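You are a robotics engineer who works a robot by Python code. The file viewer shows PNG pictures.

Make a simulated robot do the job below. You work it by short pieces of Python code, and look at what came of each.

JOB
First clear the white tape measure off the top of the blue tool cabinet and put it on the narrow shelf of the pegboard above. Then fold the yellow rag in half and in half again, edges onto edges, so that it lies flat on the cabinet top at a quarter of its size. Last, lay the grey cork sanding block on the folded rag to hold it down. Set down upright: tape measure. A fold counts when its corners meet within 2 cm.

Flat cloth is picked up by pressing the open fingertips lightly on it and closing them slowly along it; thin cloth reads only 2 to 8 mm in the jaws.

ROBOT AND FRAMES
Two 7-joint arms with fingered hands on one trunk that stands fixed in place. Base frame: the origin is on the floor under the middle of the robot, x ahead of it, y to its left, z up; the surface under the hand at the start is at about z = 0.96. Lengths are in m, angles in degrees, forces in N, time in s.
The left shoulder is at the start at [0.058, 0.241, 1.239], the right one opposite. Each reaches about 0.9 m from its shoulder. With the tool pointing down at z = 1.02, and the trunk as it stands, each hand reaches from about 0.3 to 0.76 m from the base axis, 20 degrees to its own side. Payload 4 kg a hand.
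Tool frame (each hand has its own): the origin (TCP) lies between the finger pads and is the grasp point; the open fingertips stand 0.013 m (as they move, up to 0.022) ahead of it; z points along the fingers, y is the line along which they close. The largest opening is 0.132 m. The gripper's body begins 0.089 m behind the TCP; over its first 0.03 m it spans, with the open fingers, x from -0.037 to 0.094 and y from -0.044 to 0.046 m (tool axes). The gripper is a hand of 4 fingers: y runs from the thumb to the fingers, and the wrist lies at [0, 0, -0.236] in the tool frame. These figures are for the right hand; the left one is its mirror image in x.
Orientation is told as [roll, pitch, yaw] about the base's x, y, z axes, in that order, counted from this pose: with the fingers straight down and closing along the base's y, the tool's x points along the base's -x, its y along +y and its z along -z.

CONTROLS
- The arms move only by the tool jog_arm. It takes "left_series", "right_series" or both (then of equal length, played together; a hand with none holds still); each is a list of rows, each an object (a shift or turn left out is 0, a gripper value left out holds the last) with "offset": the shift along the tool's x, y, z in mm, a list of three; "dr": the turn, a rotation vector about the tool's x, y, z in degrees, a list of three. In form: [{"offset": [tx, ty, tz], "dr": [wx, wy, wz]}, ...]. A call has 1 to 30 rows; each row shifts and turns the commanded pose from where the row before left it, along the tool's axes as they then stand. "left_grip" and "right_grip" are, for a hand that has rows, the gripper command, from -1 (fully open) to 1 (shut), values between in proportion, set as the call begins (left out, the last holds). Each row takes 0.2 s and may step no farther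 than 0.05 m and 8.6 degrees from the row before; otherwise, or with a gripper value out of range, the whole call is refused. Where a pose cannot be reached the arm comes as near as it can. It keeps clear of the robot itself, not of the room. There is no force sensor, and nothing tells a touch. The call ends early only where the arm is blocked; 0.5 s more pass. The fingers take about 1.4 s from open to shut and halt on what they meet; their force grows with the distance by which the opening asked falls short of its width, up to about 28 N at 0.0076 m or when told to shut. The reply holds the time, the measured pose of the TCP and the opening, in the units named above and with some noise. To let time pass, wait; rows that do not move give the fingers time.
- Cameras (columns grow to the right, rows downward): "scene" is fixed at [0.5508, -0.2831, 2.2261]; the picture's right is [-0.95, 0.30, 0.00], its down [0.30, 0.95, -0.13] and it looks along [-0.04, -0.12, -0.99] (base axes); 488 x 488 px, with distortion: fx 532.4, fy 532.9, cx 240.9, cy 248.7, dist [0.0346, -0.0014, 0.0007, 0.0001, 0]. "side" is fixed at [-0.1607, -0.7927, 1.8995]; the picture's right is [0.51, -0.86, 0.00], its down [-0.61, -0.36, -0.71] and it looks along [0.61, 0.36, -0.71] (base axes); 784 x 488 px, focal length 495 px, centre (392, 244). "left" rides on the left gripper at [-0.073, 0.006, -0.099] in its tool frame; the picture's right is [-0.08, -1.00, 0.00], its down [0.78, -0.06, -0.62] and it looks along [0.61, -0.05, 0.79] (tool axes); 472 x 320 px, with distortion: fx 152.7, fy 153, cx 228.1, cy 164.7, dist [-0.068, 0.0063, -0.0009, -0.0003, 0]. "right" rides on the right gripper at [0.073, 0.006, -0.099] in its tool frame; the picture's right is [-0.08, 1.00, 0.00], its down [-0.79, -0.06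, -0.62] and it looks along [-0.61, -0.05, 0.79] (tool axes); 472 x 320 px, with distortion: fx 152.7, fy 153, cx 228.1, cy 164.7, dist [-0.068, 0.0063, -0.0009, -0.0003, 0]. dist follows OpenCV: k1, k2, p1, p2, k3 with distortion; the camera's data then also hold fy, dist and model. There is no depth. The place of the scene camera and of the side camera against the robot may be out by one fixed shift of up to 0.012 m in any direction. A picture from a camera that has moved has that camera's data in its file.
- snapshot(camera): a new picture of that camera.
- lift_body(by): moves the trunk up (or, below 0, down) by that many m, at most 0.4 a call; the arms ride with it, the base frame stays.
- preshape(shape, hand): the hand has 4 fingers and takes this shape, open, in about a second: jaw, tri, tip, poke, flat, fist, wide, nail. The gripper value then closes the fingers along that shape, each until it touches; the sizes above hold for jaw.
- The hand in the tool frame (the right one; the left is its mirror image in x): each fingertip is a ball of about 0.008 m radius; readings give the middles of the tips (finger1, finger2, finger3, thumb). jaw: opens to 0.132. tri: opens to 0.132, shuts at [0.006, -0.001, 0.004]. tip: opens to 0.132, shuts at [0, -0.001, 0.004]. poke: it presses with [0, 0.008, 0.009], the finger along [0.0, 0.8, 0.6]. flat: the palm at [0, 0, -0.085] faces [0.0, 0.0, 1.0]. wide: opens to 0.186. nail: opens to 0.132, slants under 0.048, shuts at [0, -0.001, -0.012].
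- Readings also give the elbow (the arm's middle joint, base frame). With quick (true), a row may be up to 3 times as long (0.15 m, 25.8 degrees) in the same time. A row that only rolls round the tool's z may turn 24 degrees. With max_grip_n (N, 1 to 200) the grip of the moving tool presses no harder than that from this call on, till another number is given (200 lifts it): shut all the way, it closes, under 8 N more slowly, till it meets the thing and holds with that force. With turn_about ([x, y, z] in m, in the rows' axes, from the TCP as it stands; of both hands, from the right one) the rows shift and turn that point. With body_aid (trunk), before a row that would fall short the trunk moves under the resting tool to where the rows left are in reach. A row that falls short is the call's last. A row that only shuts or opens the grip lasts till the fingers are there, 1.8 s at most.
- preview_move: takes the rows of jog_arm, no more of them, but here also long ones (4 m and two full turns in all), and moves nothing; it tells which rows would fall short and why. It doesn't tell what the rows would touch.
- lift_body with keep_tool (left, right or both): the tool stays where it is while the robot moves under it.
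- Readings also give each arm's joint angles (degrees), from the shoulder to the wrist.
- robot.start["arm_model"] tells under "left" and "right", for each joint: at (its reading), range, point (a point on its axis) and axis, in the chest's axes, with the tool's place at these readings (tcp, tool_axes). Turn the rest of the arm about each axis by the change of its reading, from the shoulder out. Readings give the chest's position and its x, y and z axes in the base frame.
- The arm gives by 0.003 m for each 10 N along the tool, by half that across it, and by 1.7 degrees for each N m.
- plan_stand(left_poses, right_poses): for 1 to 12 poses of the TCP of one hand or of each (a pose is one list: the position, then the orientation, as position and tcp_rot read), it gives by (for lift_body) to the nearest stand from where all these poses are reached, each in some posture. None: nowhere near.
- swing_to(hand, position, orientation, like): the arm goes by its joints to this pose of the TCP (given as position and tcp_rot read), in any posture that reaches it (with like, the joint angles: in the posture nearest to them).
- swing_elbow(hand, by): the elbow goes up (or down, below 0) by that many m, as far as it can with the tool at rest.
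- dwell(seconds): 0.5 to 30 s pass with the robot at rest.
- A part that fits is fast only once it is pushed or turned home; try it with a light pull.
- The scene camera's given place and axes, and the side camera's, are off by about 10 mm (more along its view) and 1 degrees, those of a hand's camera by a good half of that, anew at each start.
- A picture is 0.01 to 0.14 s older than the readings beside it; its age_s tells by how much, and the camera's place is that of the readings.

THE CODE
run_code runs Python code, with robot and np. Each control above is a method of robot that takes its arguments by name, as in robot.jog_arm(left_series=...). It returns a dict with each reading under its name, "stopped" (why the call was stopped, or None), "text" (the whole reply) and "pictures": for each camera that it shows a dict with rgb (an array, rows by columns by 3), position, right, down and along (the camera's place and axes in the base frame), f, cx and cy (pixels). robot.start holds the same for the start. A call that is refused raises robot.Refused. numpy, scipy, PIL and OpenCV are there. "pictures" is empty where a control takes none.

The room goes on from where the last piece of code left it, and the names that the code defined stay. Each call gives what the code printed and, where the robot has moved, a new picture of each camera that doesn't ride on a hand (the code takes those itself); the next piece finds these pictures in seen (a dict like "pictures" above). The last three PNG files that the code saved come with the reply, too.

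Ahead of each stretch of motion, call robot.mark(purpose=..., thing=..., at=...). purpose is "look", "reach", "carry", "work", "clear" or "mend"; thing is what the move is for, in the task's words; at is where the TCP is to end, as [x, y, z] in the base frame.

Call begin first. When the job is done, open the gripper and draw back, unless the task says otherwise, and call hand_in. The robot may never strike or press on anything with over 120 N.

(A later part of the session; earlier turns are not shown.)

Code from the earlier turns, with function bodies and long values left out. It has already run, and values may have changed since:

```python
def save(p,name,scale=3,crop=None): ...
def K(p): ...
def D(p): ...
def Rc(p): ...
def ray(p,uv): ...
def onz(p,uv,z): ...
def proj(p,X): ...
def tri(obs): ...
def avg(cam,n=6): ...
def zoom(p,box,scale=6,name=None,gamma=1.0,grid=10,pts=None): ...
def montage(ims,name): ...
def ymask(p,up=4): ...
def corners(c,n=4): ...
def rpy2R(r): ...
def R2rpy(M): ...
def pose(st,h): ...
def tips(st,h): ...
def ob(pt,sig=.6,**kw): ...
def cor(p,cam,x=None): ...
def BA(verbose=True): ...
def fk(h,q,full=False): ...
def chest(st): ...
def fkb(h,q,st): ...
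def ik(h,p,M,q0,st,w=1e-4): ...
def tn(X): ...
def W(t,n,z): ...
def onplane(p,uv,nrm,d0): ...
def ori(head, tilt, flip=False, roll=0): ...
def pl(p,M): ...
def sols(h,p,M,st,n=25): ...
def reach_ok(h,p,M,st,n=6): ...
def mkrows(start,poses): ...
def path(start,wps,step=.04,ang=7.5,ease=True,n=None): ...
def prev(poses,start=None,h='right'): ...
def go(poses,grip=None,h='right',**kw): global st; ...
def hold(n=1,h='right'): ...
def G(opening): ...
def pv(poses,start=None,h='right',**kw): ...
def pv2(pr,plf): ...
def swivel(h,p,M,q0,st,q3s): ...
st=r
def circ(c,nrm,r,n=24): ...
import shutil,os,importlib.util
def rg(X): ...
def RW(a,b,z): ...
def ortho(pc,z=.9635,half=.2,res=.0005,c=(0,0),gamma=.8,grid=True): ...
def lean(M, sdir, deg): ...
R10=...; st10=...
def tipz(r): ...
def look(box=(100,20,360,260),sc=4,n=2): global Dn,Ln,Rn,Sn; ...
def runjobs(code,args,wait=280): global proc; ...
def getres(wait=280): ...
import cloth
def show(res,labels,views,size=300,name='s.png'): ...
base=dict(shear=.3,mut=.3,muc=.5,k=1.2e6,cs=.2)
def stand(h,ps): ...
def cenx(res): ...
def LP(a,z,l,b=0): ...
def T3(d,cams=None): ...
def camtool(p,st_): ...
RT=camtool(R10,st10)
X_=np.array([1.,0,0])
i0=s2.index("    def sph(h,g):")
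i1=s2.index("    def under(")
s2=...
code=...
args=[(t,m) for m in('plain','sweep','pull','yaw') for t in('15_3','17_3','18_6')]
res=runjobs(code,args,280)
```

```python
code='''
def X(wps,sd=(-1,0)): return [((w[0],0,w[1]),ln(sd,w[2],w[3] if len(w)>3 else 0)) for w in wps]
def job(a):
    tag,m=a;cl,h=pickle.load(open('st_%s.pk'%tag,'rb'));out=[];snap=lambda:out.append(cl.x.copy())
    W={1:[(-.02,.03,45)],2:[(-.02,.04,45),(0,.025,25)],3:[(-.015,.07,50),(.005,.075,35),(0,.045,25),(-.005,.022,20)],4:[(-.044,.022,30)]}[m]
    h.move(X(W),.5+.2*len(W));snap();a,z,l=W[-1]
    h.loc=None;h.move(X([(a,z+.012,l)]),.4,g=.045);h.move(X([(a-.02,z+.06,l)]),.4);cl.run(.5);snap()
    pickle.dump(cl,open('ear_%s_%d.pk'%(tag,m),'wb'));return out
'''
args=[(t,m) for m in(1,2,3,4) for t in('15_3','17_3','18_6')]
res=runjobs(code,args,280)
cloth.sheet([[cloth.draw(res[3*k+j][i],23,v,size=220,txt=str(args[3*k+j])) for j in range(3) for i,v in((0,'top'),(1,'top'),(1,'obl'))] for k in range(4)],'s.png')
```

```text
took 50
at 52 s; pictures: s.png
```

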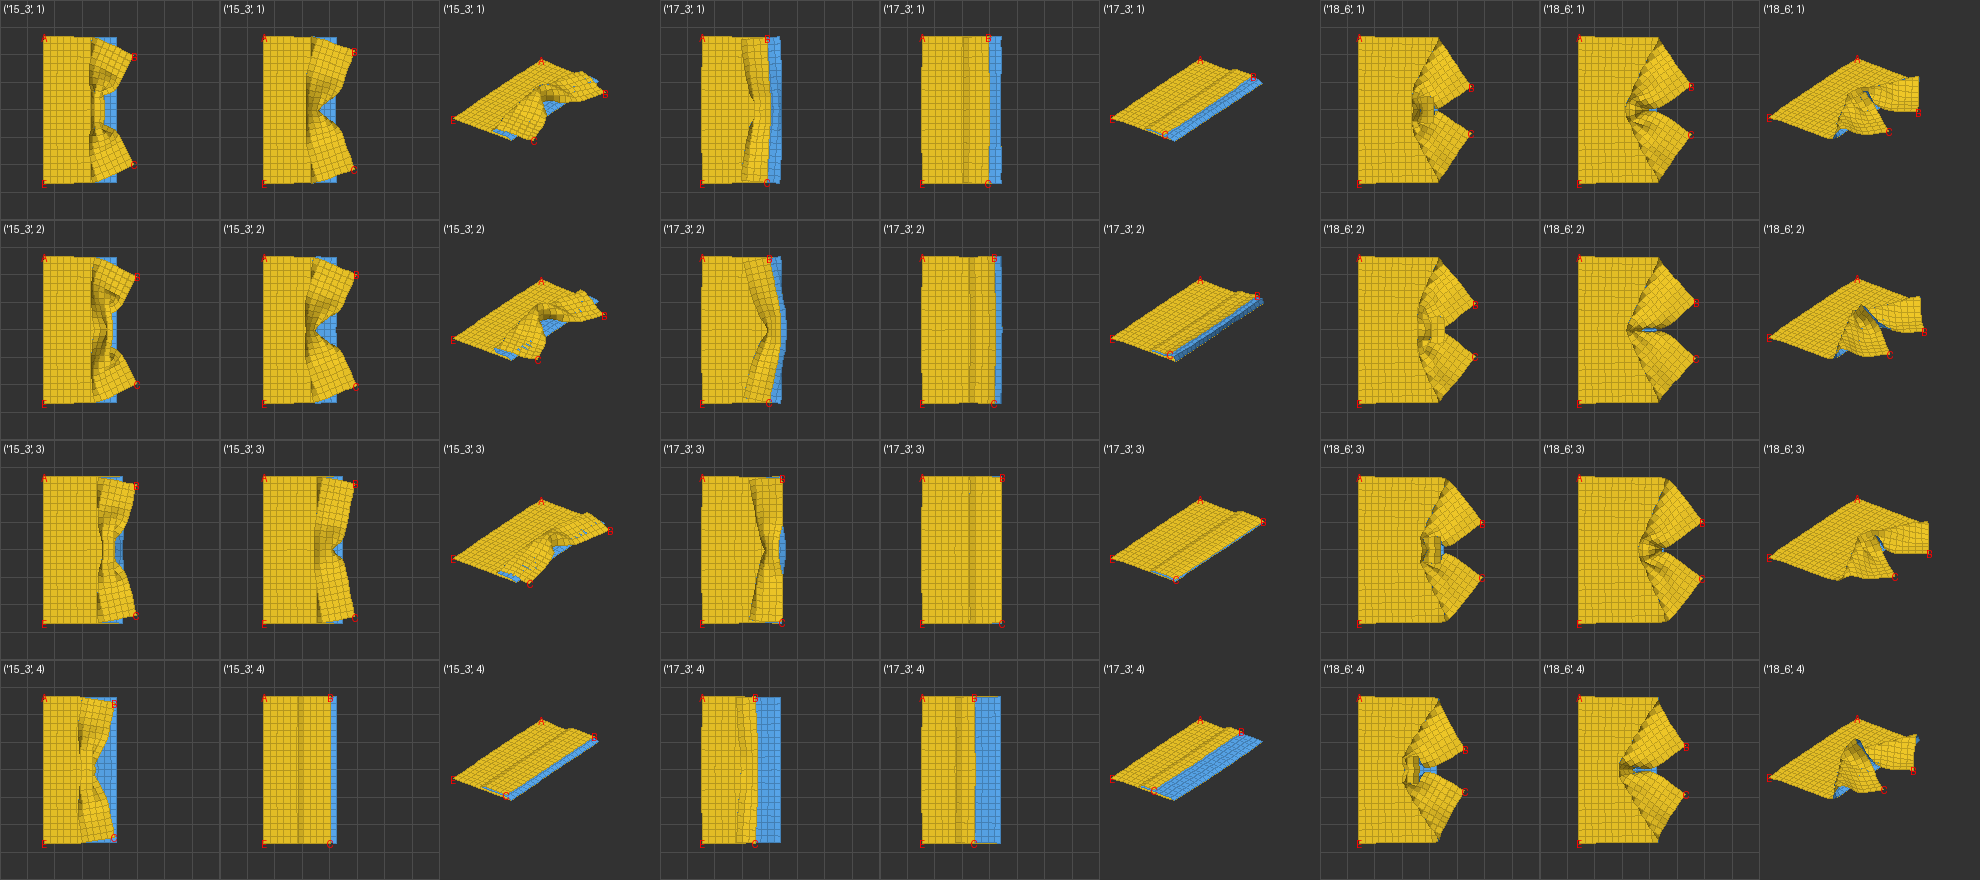

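```python
s2=open('cloth.py').read()
s2=s2.replace("for q in h.tips(.006):","for q in (h.tips(.006) if h.three else np.vstack([h.tips(.006)+o*h.s for o in(-.005,.005)])):")
s2=s2.replace("ok=d<.009\n","ok=d<max(.009,d.min()+1e-4)\n")
s2+='''
def X(wps,sd=(-1,0)): return [((w[0],0,w[1]),ln(sd,w[2],w[3] if len(w)>3 else 0)) for w in wps]
def sang(a,b): return np.degrees(np.arctan2(a[0]*b[1]-a[1]*b[0],a[0]*b[0]+a[1]*b[1]))
def carry2(cl,k,kt,g0=.044,H=.07,lean=70,short=.01,zend=.03,out=None,layers=1,yk=1,inset=.005,T=1.6):
    c,a,b=cornerdirs(cl,k);m=flat2(flat2(a)+flat2(b))
    h=Hand(cl,c+(g0/2+inset)*m,np.cross(Z,m),False);dh=g0/2+inset
    h.pinch(g0,g1=.018+.008*layers,T=.4,layers=layers);p0=h.p.copy()
    def target():
        t,ta,tb=cornerdirs(cl,kt);mt=flat2(flat2(ta)+flat2(tb));p1=t+(dh+short)*mt;p1[2]=zend;return p1,mt
    p1,mt=target();yaw=sang(m,-mt)*yk
    def rv(u): return (Rot.from_rotvec(Z*np.radians(yaw*u))*Rot.from_rotvec(np.cross(Z,m)*np.radians(lean*min(1,u*1.3)))).as_rotvec()
    h.move([(p0+(p1-p0)*(1-np.cos(u*np.pi))/2+H*np.sin(u*np.pi)*Z,rv(u)) for u in np.linspace(0,1,9)[1:]],T)
    p1,mt=target();h.move([(p1,rv(1))],.3)
    if out is not None: out.append(cl.x.copy())
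    h.loc=None;h.move([(h.p,rv(1))],.25,g=.05);h.move([(h.p-.05*mt+.035*Z,rv(1))],.4);cl.run(.6)
    if out is not None: out.append(cl.x.copy())
def errs(x):
    N=int(round(len(x)**.5));G=x.reshape(N,N,3);return (np.linalg.norm(G[0,0]-G[-1,0])*100).round(1),(np.linalg.norm(G[0,-1]-G[-1,-1])*100).round(1)
'''
open('cloth.py','w').write(s2)
code='''
def job(a):
    kw,o=a;out=[];snap=lambda:out.append(cl.x.copy())
    fn='ear2_%d_%d.pk'%(round(kw['Lg']*1000),round(kw['mut']*10))
    if os.path.exists(fn): cl=pickle.load(open(fn,'rb'))
    else:
        cl,h=start(kw)
        h.move(X([(.04,.086,48),(.012,.081,58),(-.018,.065,60),(-.044,.043,60)]),1.4)
        h.move(X([(-.015,.07,50),(.012,.078,35),(.012,.05,25),(.005,.025,20)]),1.2)
        h.loc=None;h.move(X([(.005,.037,20)]),.4,g=.045);h.move(X([(-.01,.09,20)]),.4);cl.run(.4);pickle.dump(cl,open(fn,'wb'))
    snap();carry2(cl,1,0,out=out,**o)
    if errs(cl.x)[1]>4: carry2(cl,2,3,out=out,**o)
    else: snap();snap()
    return out
'''
import importlib;importlib.reload(cloth)
args=[(dict(base,Lg=l,mut=m),dict()) for m in(.3,.5) for l in(.013,.015,.016,.018)]
res=runjobs(code,args,290)
if res: show(cenx(res),[(a[0]['Lg'],a[0]['mut'],cloth.errs(o[-1])) for a,o in zip(args,res)],[(i,'top') for i in range(5)],size=245)
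```

```text
Traceback (most recent call last):
  File "code50", line 39, in <module>
    import importlib;importlib.reload(cloth)
                     ~~~~~~~~~~~~~~~~^^^^^^^
ImportError: module cloth not in sys.modules
at 52 s; pictures: none, as the robot has not moved
```

```python
import types
def loadcloth():
    m=types.ModuleType('cloth_');exec(open('cloth.py').read(),m.__dict__);return m
cloth=loadcloth()
args=[(dict(base,Lg=l,mut=m),dict()) for m in(.3,.5) for l in(.013,.015,.016,.018)]
res=runjobs(code,args,290)
if res: show(cenx(res),[(a[0]['Lg'],a[0]['mut'],[float(e) for e in cloth.errs(o[-1])]) for a,o in zip(args,res)],[(i,'top') for i in range(5)],size=245)
```

```text
took 134
at 52 s; pictures: s.png
```

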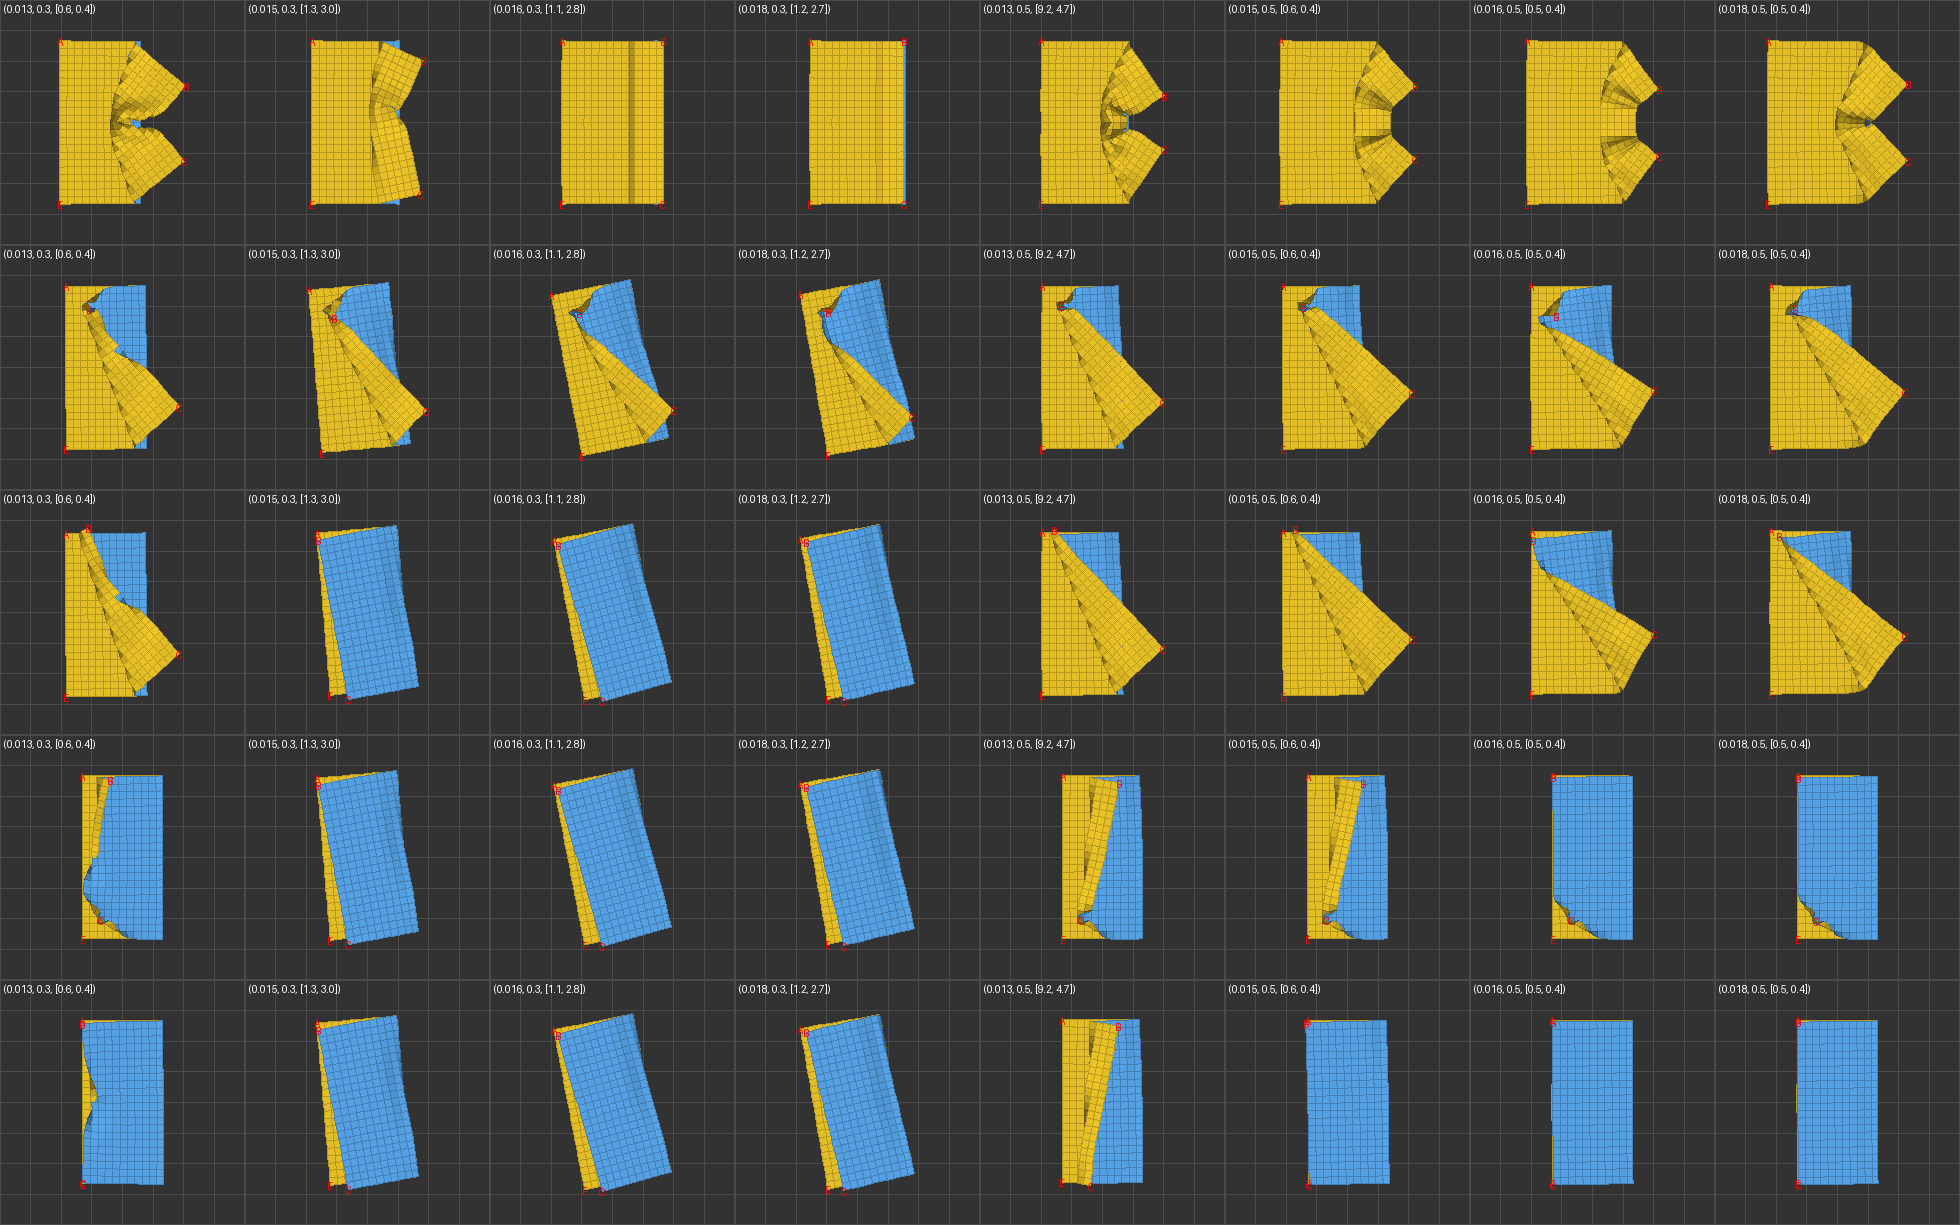

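```python
pa=[LP(-.039,.042,55),LP(-.031,.040,48),LP(-.024,.036,41),LP(-.019,.032,36)]
txt=pv(pa);print(txt)
robot.mark(purpose='work',thing='yellow rag',at=[float(x) for x in pa[-1][0]])
r=go(pa);print(r['right_fingertips'],tipz(r))
look(box=(60,0,340,290),sc=3,n=3)
```

```text
every row is in reach
t 53.7 stopped None pos [ 0.4605 -0.4936  0.9928] err mm [-0.7 -1.1 -0.5] rot err [ 0.  -0.  -0.2] open 0.0033 q [131.8, 105.2, 48.7, 111.4, -88.3, -57.2, -20.0] elbow [0.0182, -0.5811, 1.184] chest [0.0374, -0.0002, 1.2412]
[[0.0228, 0.0041, 0.003], [0.0002, 0.0132, 0.0061], [-0.0228, 0.0028, 0.0034], [0.0001, -0.0066, 0.0008]] [[-0.015, -0.0221, 0.9928], [-0.0059, 0.0006, 0.9956], [-0.0159, 0.0235, 0.9917], [-0.025, 0.0006, 0.9883]]
at 54 s; pictures: scene, side, a.png, b.png, c.png
```

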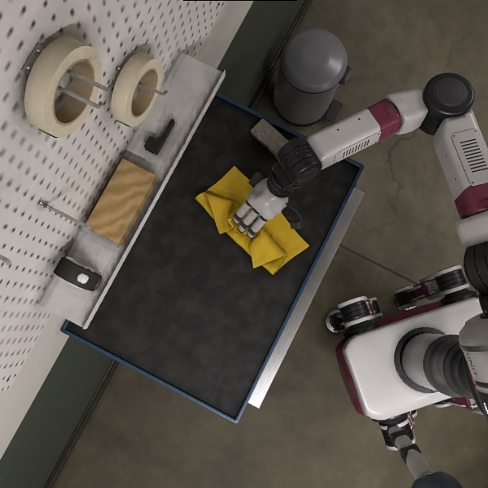

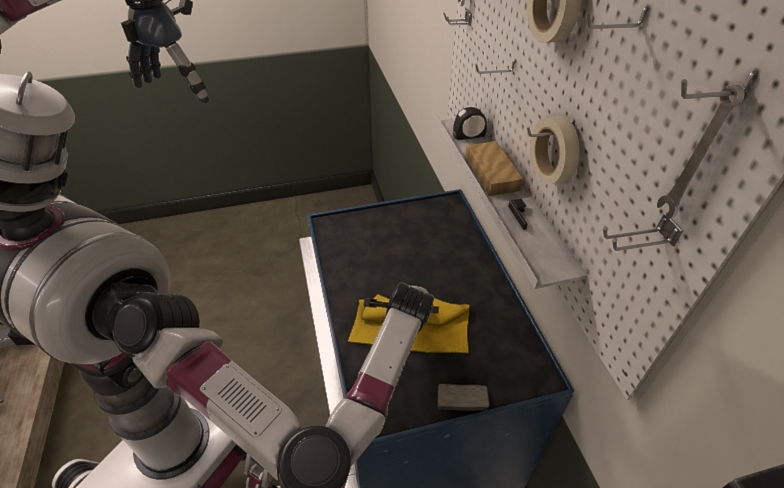

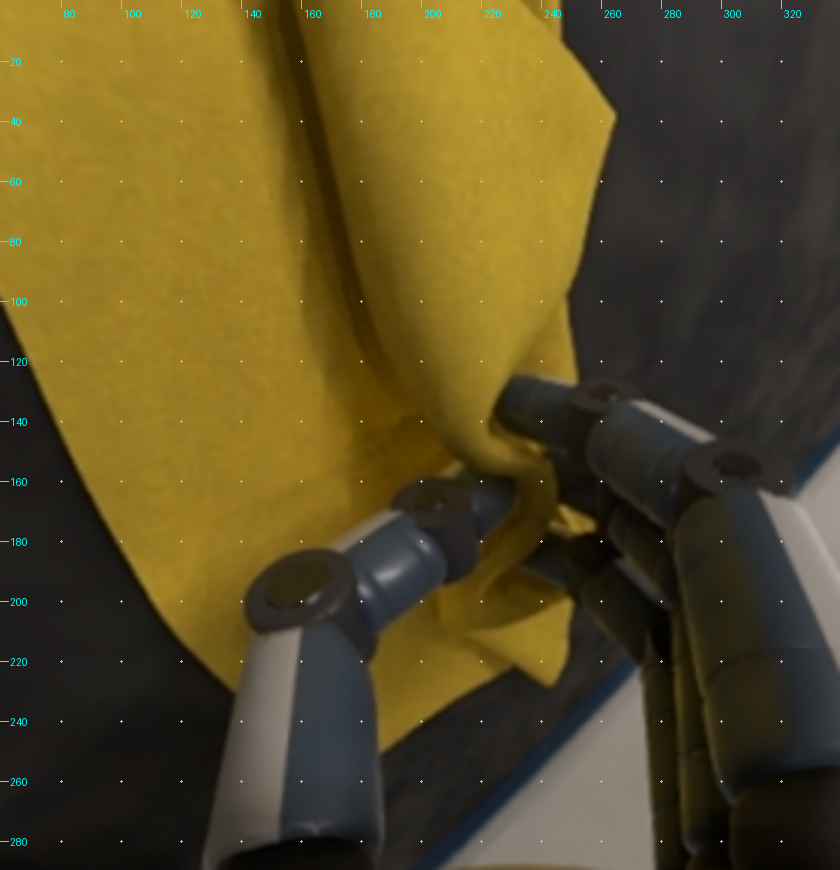

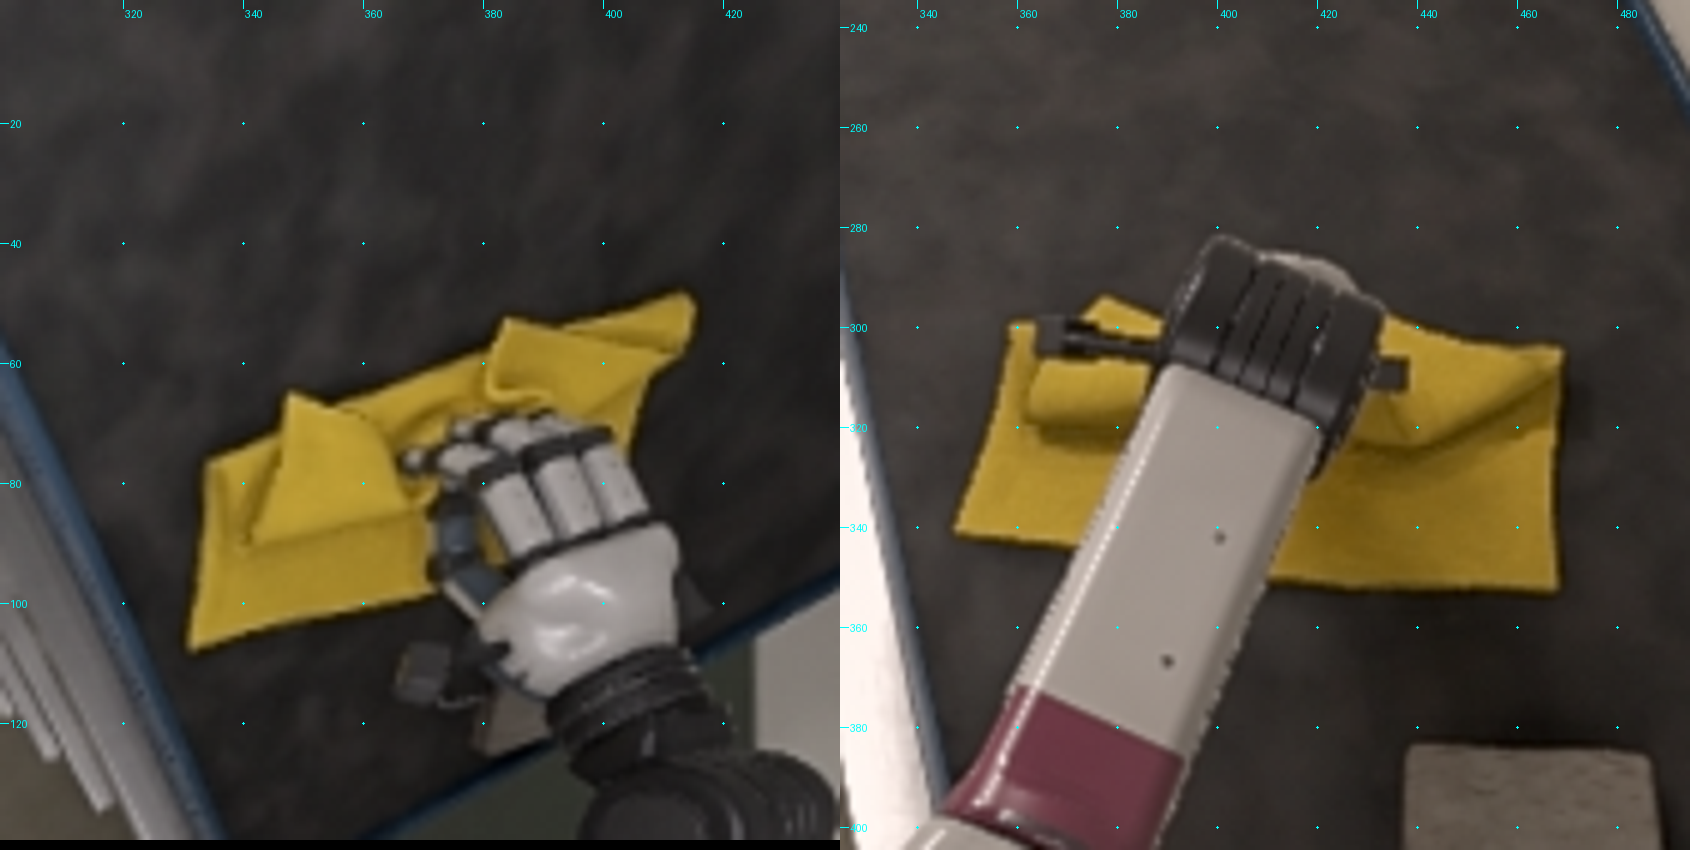

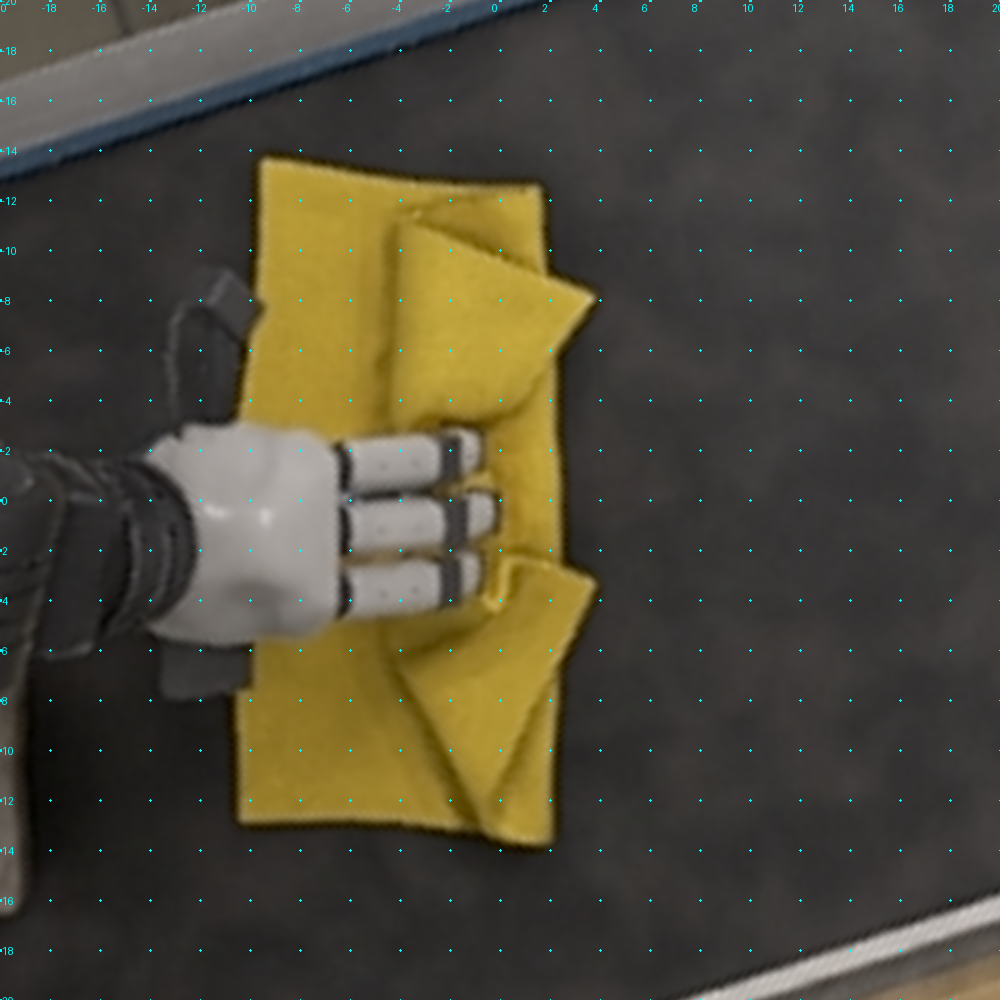

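```python
robot.mark(purpose='clear',thing='yellow rag',at=[float(x) for x in LP(-.055,.11,30)[0]])
r=go([LP(-.019,.035,36),LP(-.019,.040,36),LP(-.020,.043,36)],grip=G(.045),max_grip_n=200);print(r['right_fingertips'])
r=go([LP(-.026,.054,36),LP(-.038,.075,35),LP(-.050,.098,32),LP(-.055,.11,30)])
def look2(n=5,sb=(185,155,320,290),lb=(320,30,430,120),db=(340,275,480,370)):
    global Rn,Sn,Dn,Ln,Sc_,Lc_,Dc_,Rc_
    avg('right',1)
    Rn=avg('right',2);Sn=avg('scene',n);Dn=avg('side',n);Ln=avg('left',n)
    Sc_,Lc_,Dc_,Rc_=cor(Sn,'scene'),cor(Ln,'left'),cor(Dn,'side'),cor(Rn,'right')
    montage([zoom(Sn,sb,7,gamma=.9),ortho(Sc_,z=.972,half=.18,res=.0004)],'a.png')
    montage([zoom(Ln,lb,8,gamma=.9),zoom(Dn,db,7,gamma=.8)],'b.png')
    zoom(Rn,(0,0,472,320),3,'c.png',gamma=.9,grid=20)
look2()
```

```text
t 54.7 stopped None pos [ 0.4582 -0.4939  1.0048] err mm [-2.1 -1.   0.5] rot err [ 0.  -0.1 -0.1] open 0.0446 q [132.1, 105.5, 50.5, 111.7, -87.8, -59.1, -19.8] elbow [0.0158, -0.5814, 1.1829] chest [0.0374, -0.0002, 1.2412]
[[0.0226, 0.03, 0.0049], [-0.0002, 0.0302, 0.005], [-0.0233, 0.0299, 0.005], [-0.0002, -0.0317, 0.0037]]
t 56.0 stopped None pos [ 0.4269 -0.5092  1.0729] err mm [-2.1 -0.7  1.6] rot err [ 0.  -0.3 -0.2] open 0.0448 q [133.4, 105.8, 63.6, 112.8, -85.7, -78.0, -17.1] elbow [0.0148, -0.5775, 1.1864] chest [0.0372, -0.0002, 1.2412]
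at 56 s; pictures: scene, side, a.png, b.png, c.png
```

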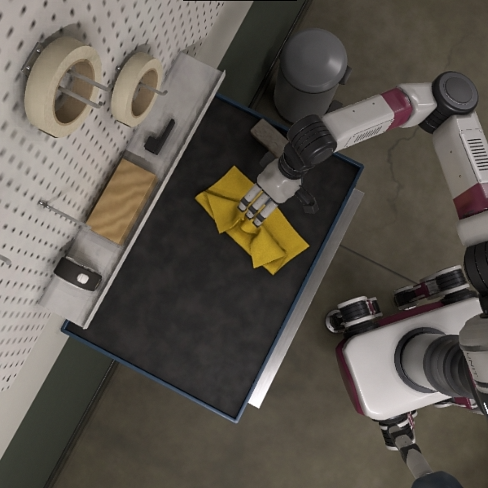

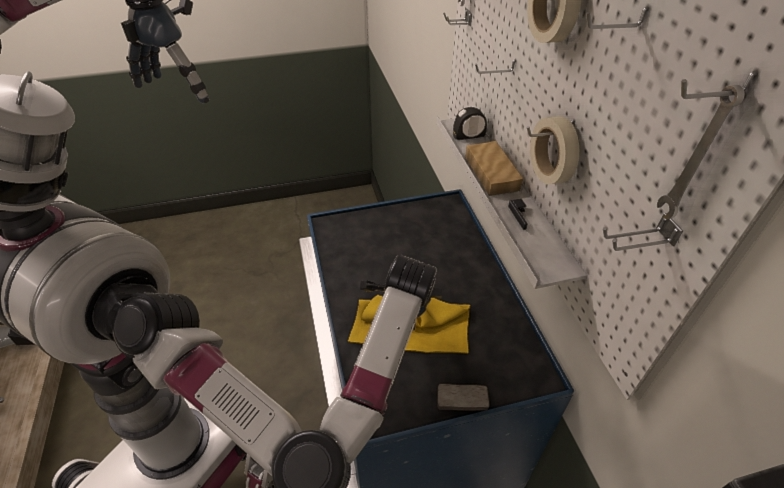

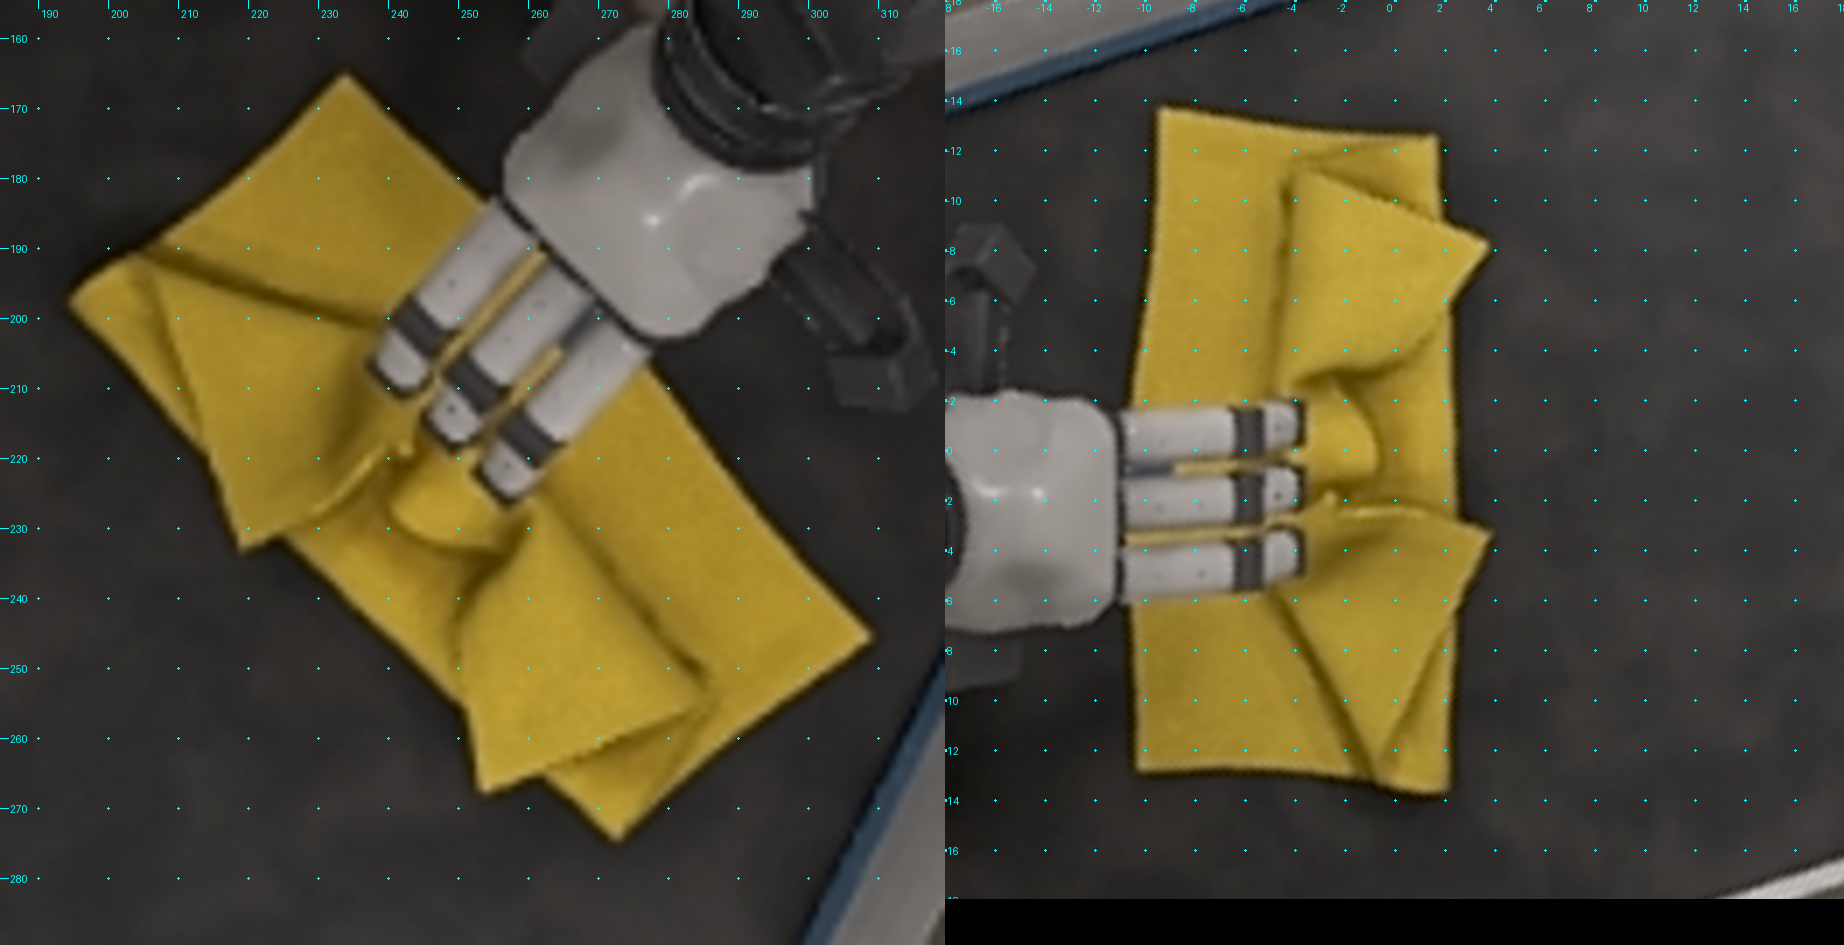

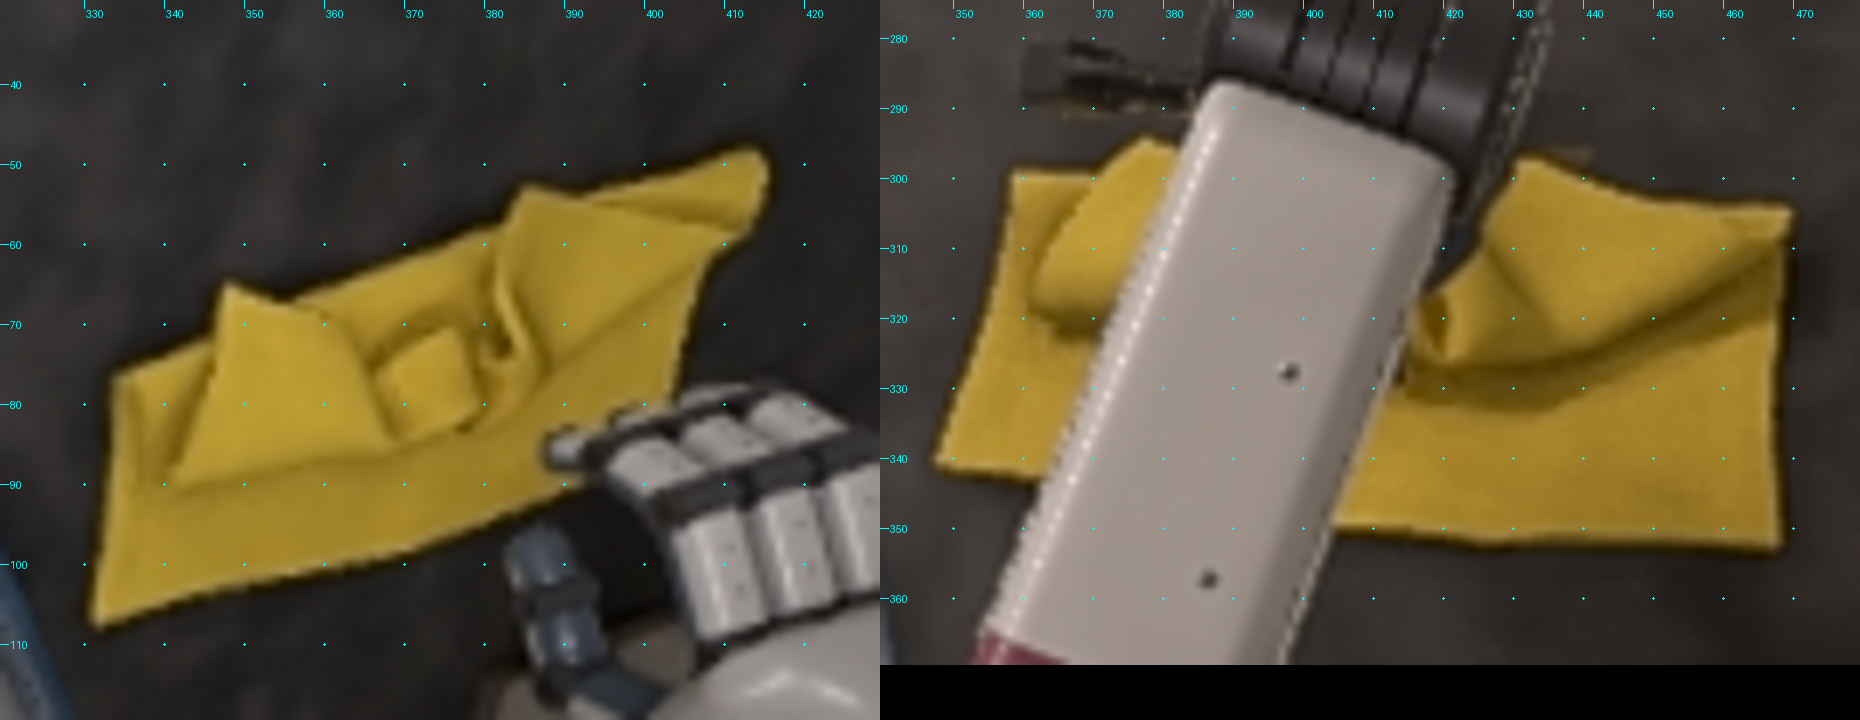

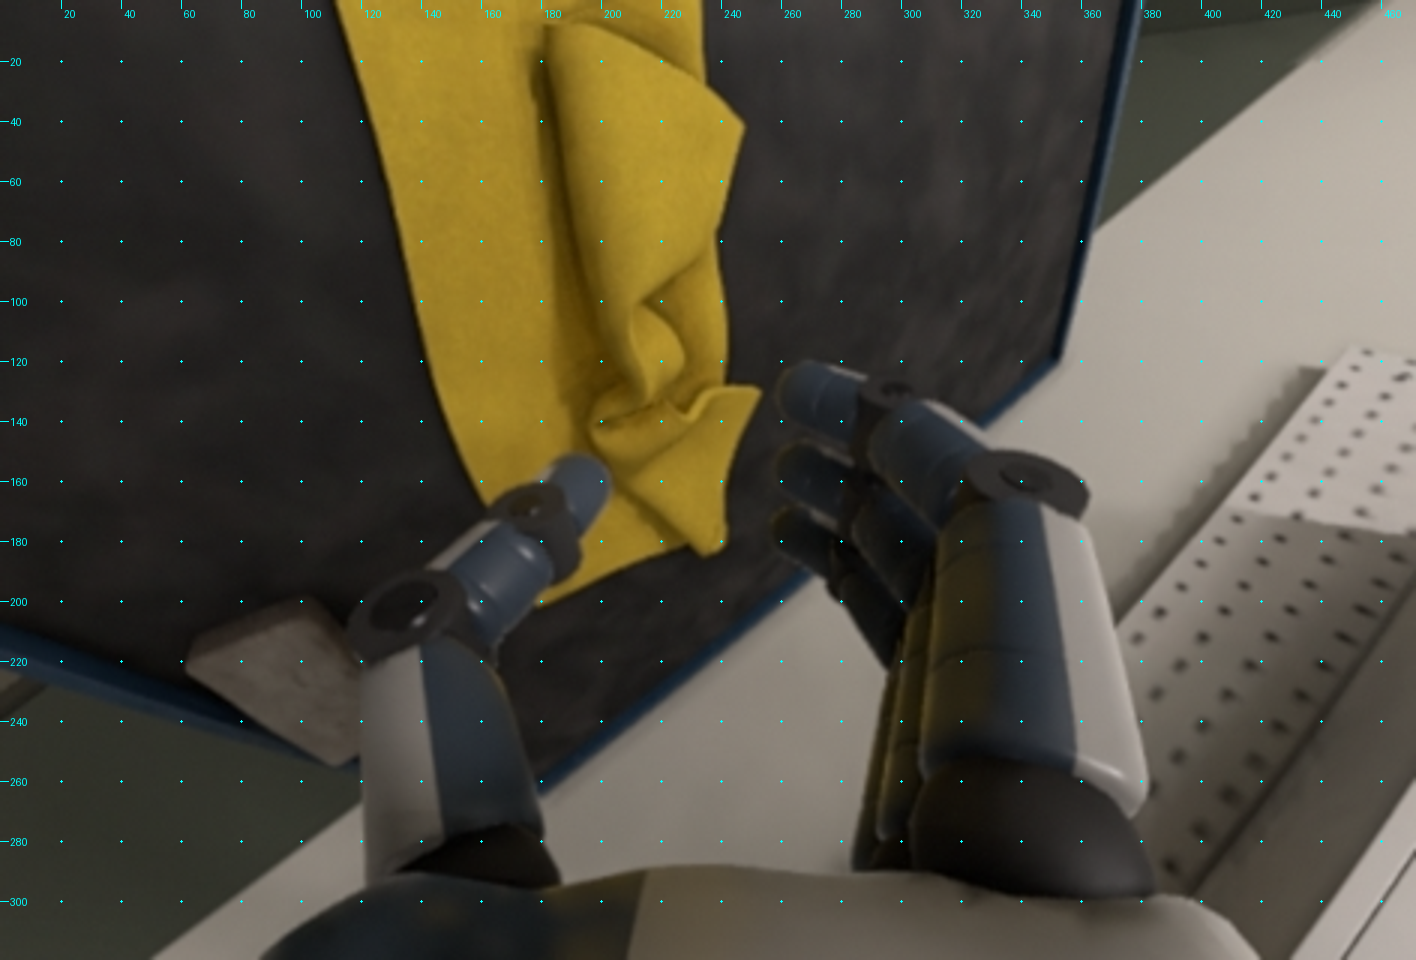

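```python
S12,L12,D12,R12=avg('scene',10),avg('left',10),avg('side',6),avg('right',6);st12=st
S12c,L12c,D12c,R12c=cor(S12,'scene'),cor(L12,'left'),cor(D12,'side'),cor(R12,'right')
zoom(S12,(205,200,295,280),14,'a.png',gamma=1.1)
zoom(L12,(335,45,410,95),20,'b.png',gamma=1.1)
zoom(R12,(165,0,275,195),7,'c.png',gamma=1.)
```

```text
at 56 s; pictures: a.png, b.png, c.png
```

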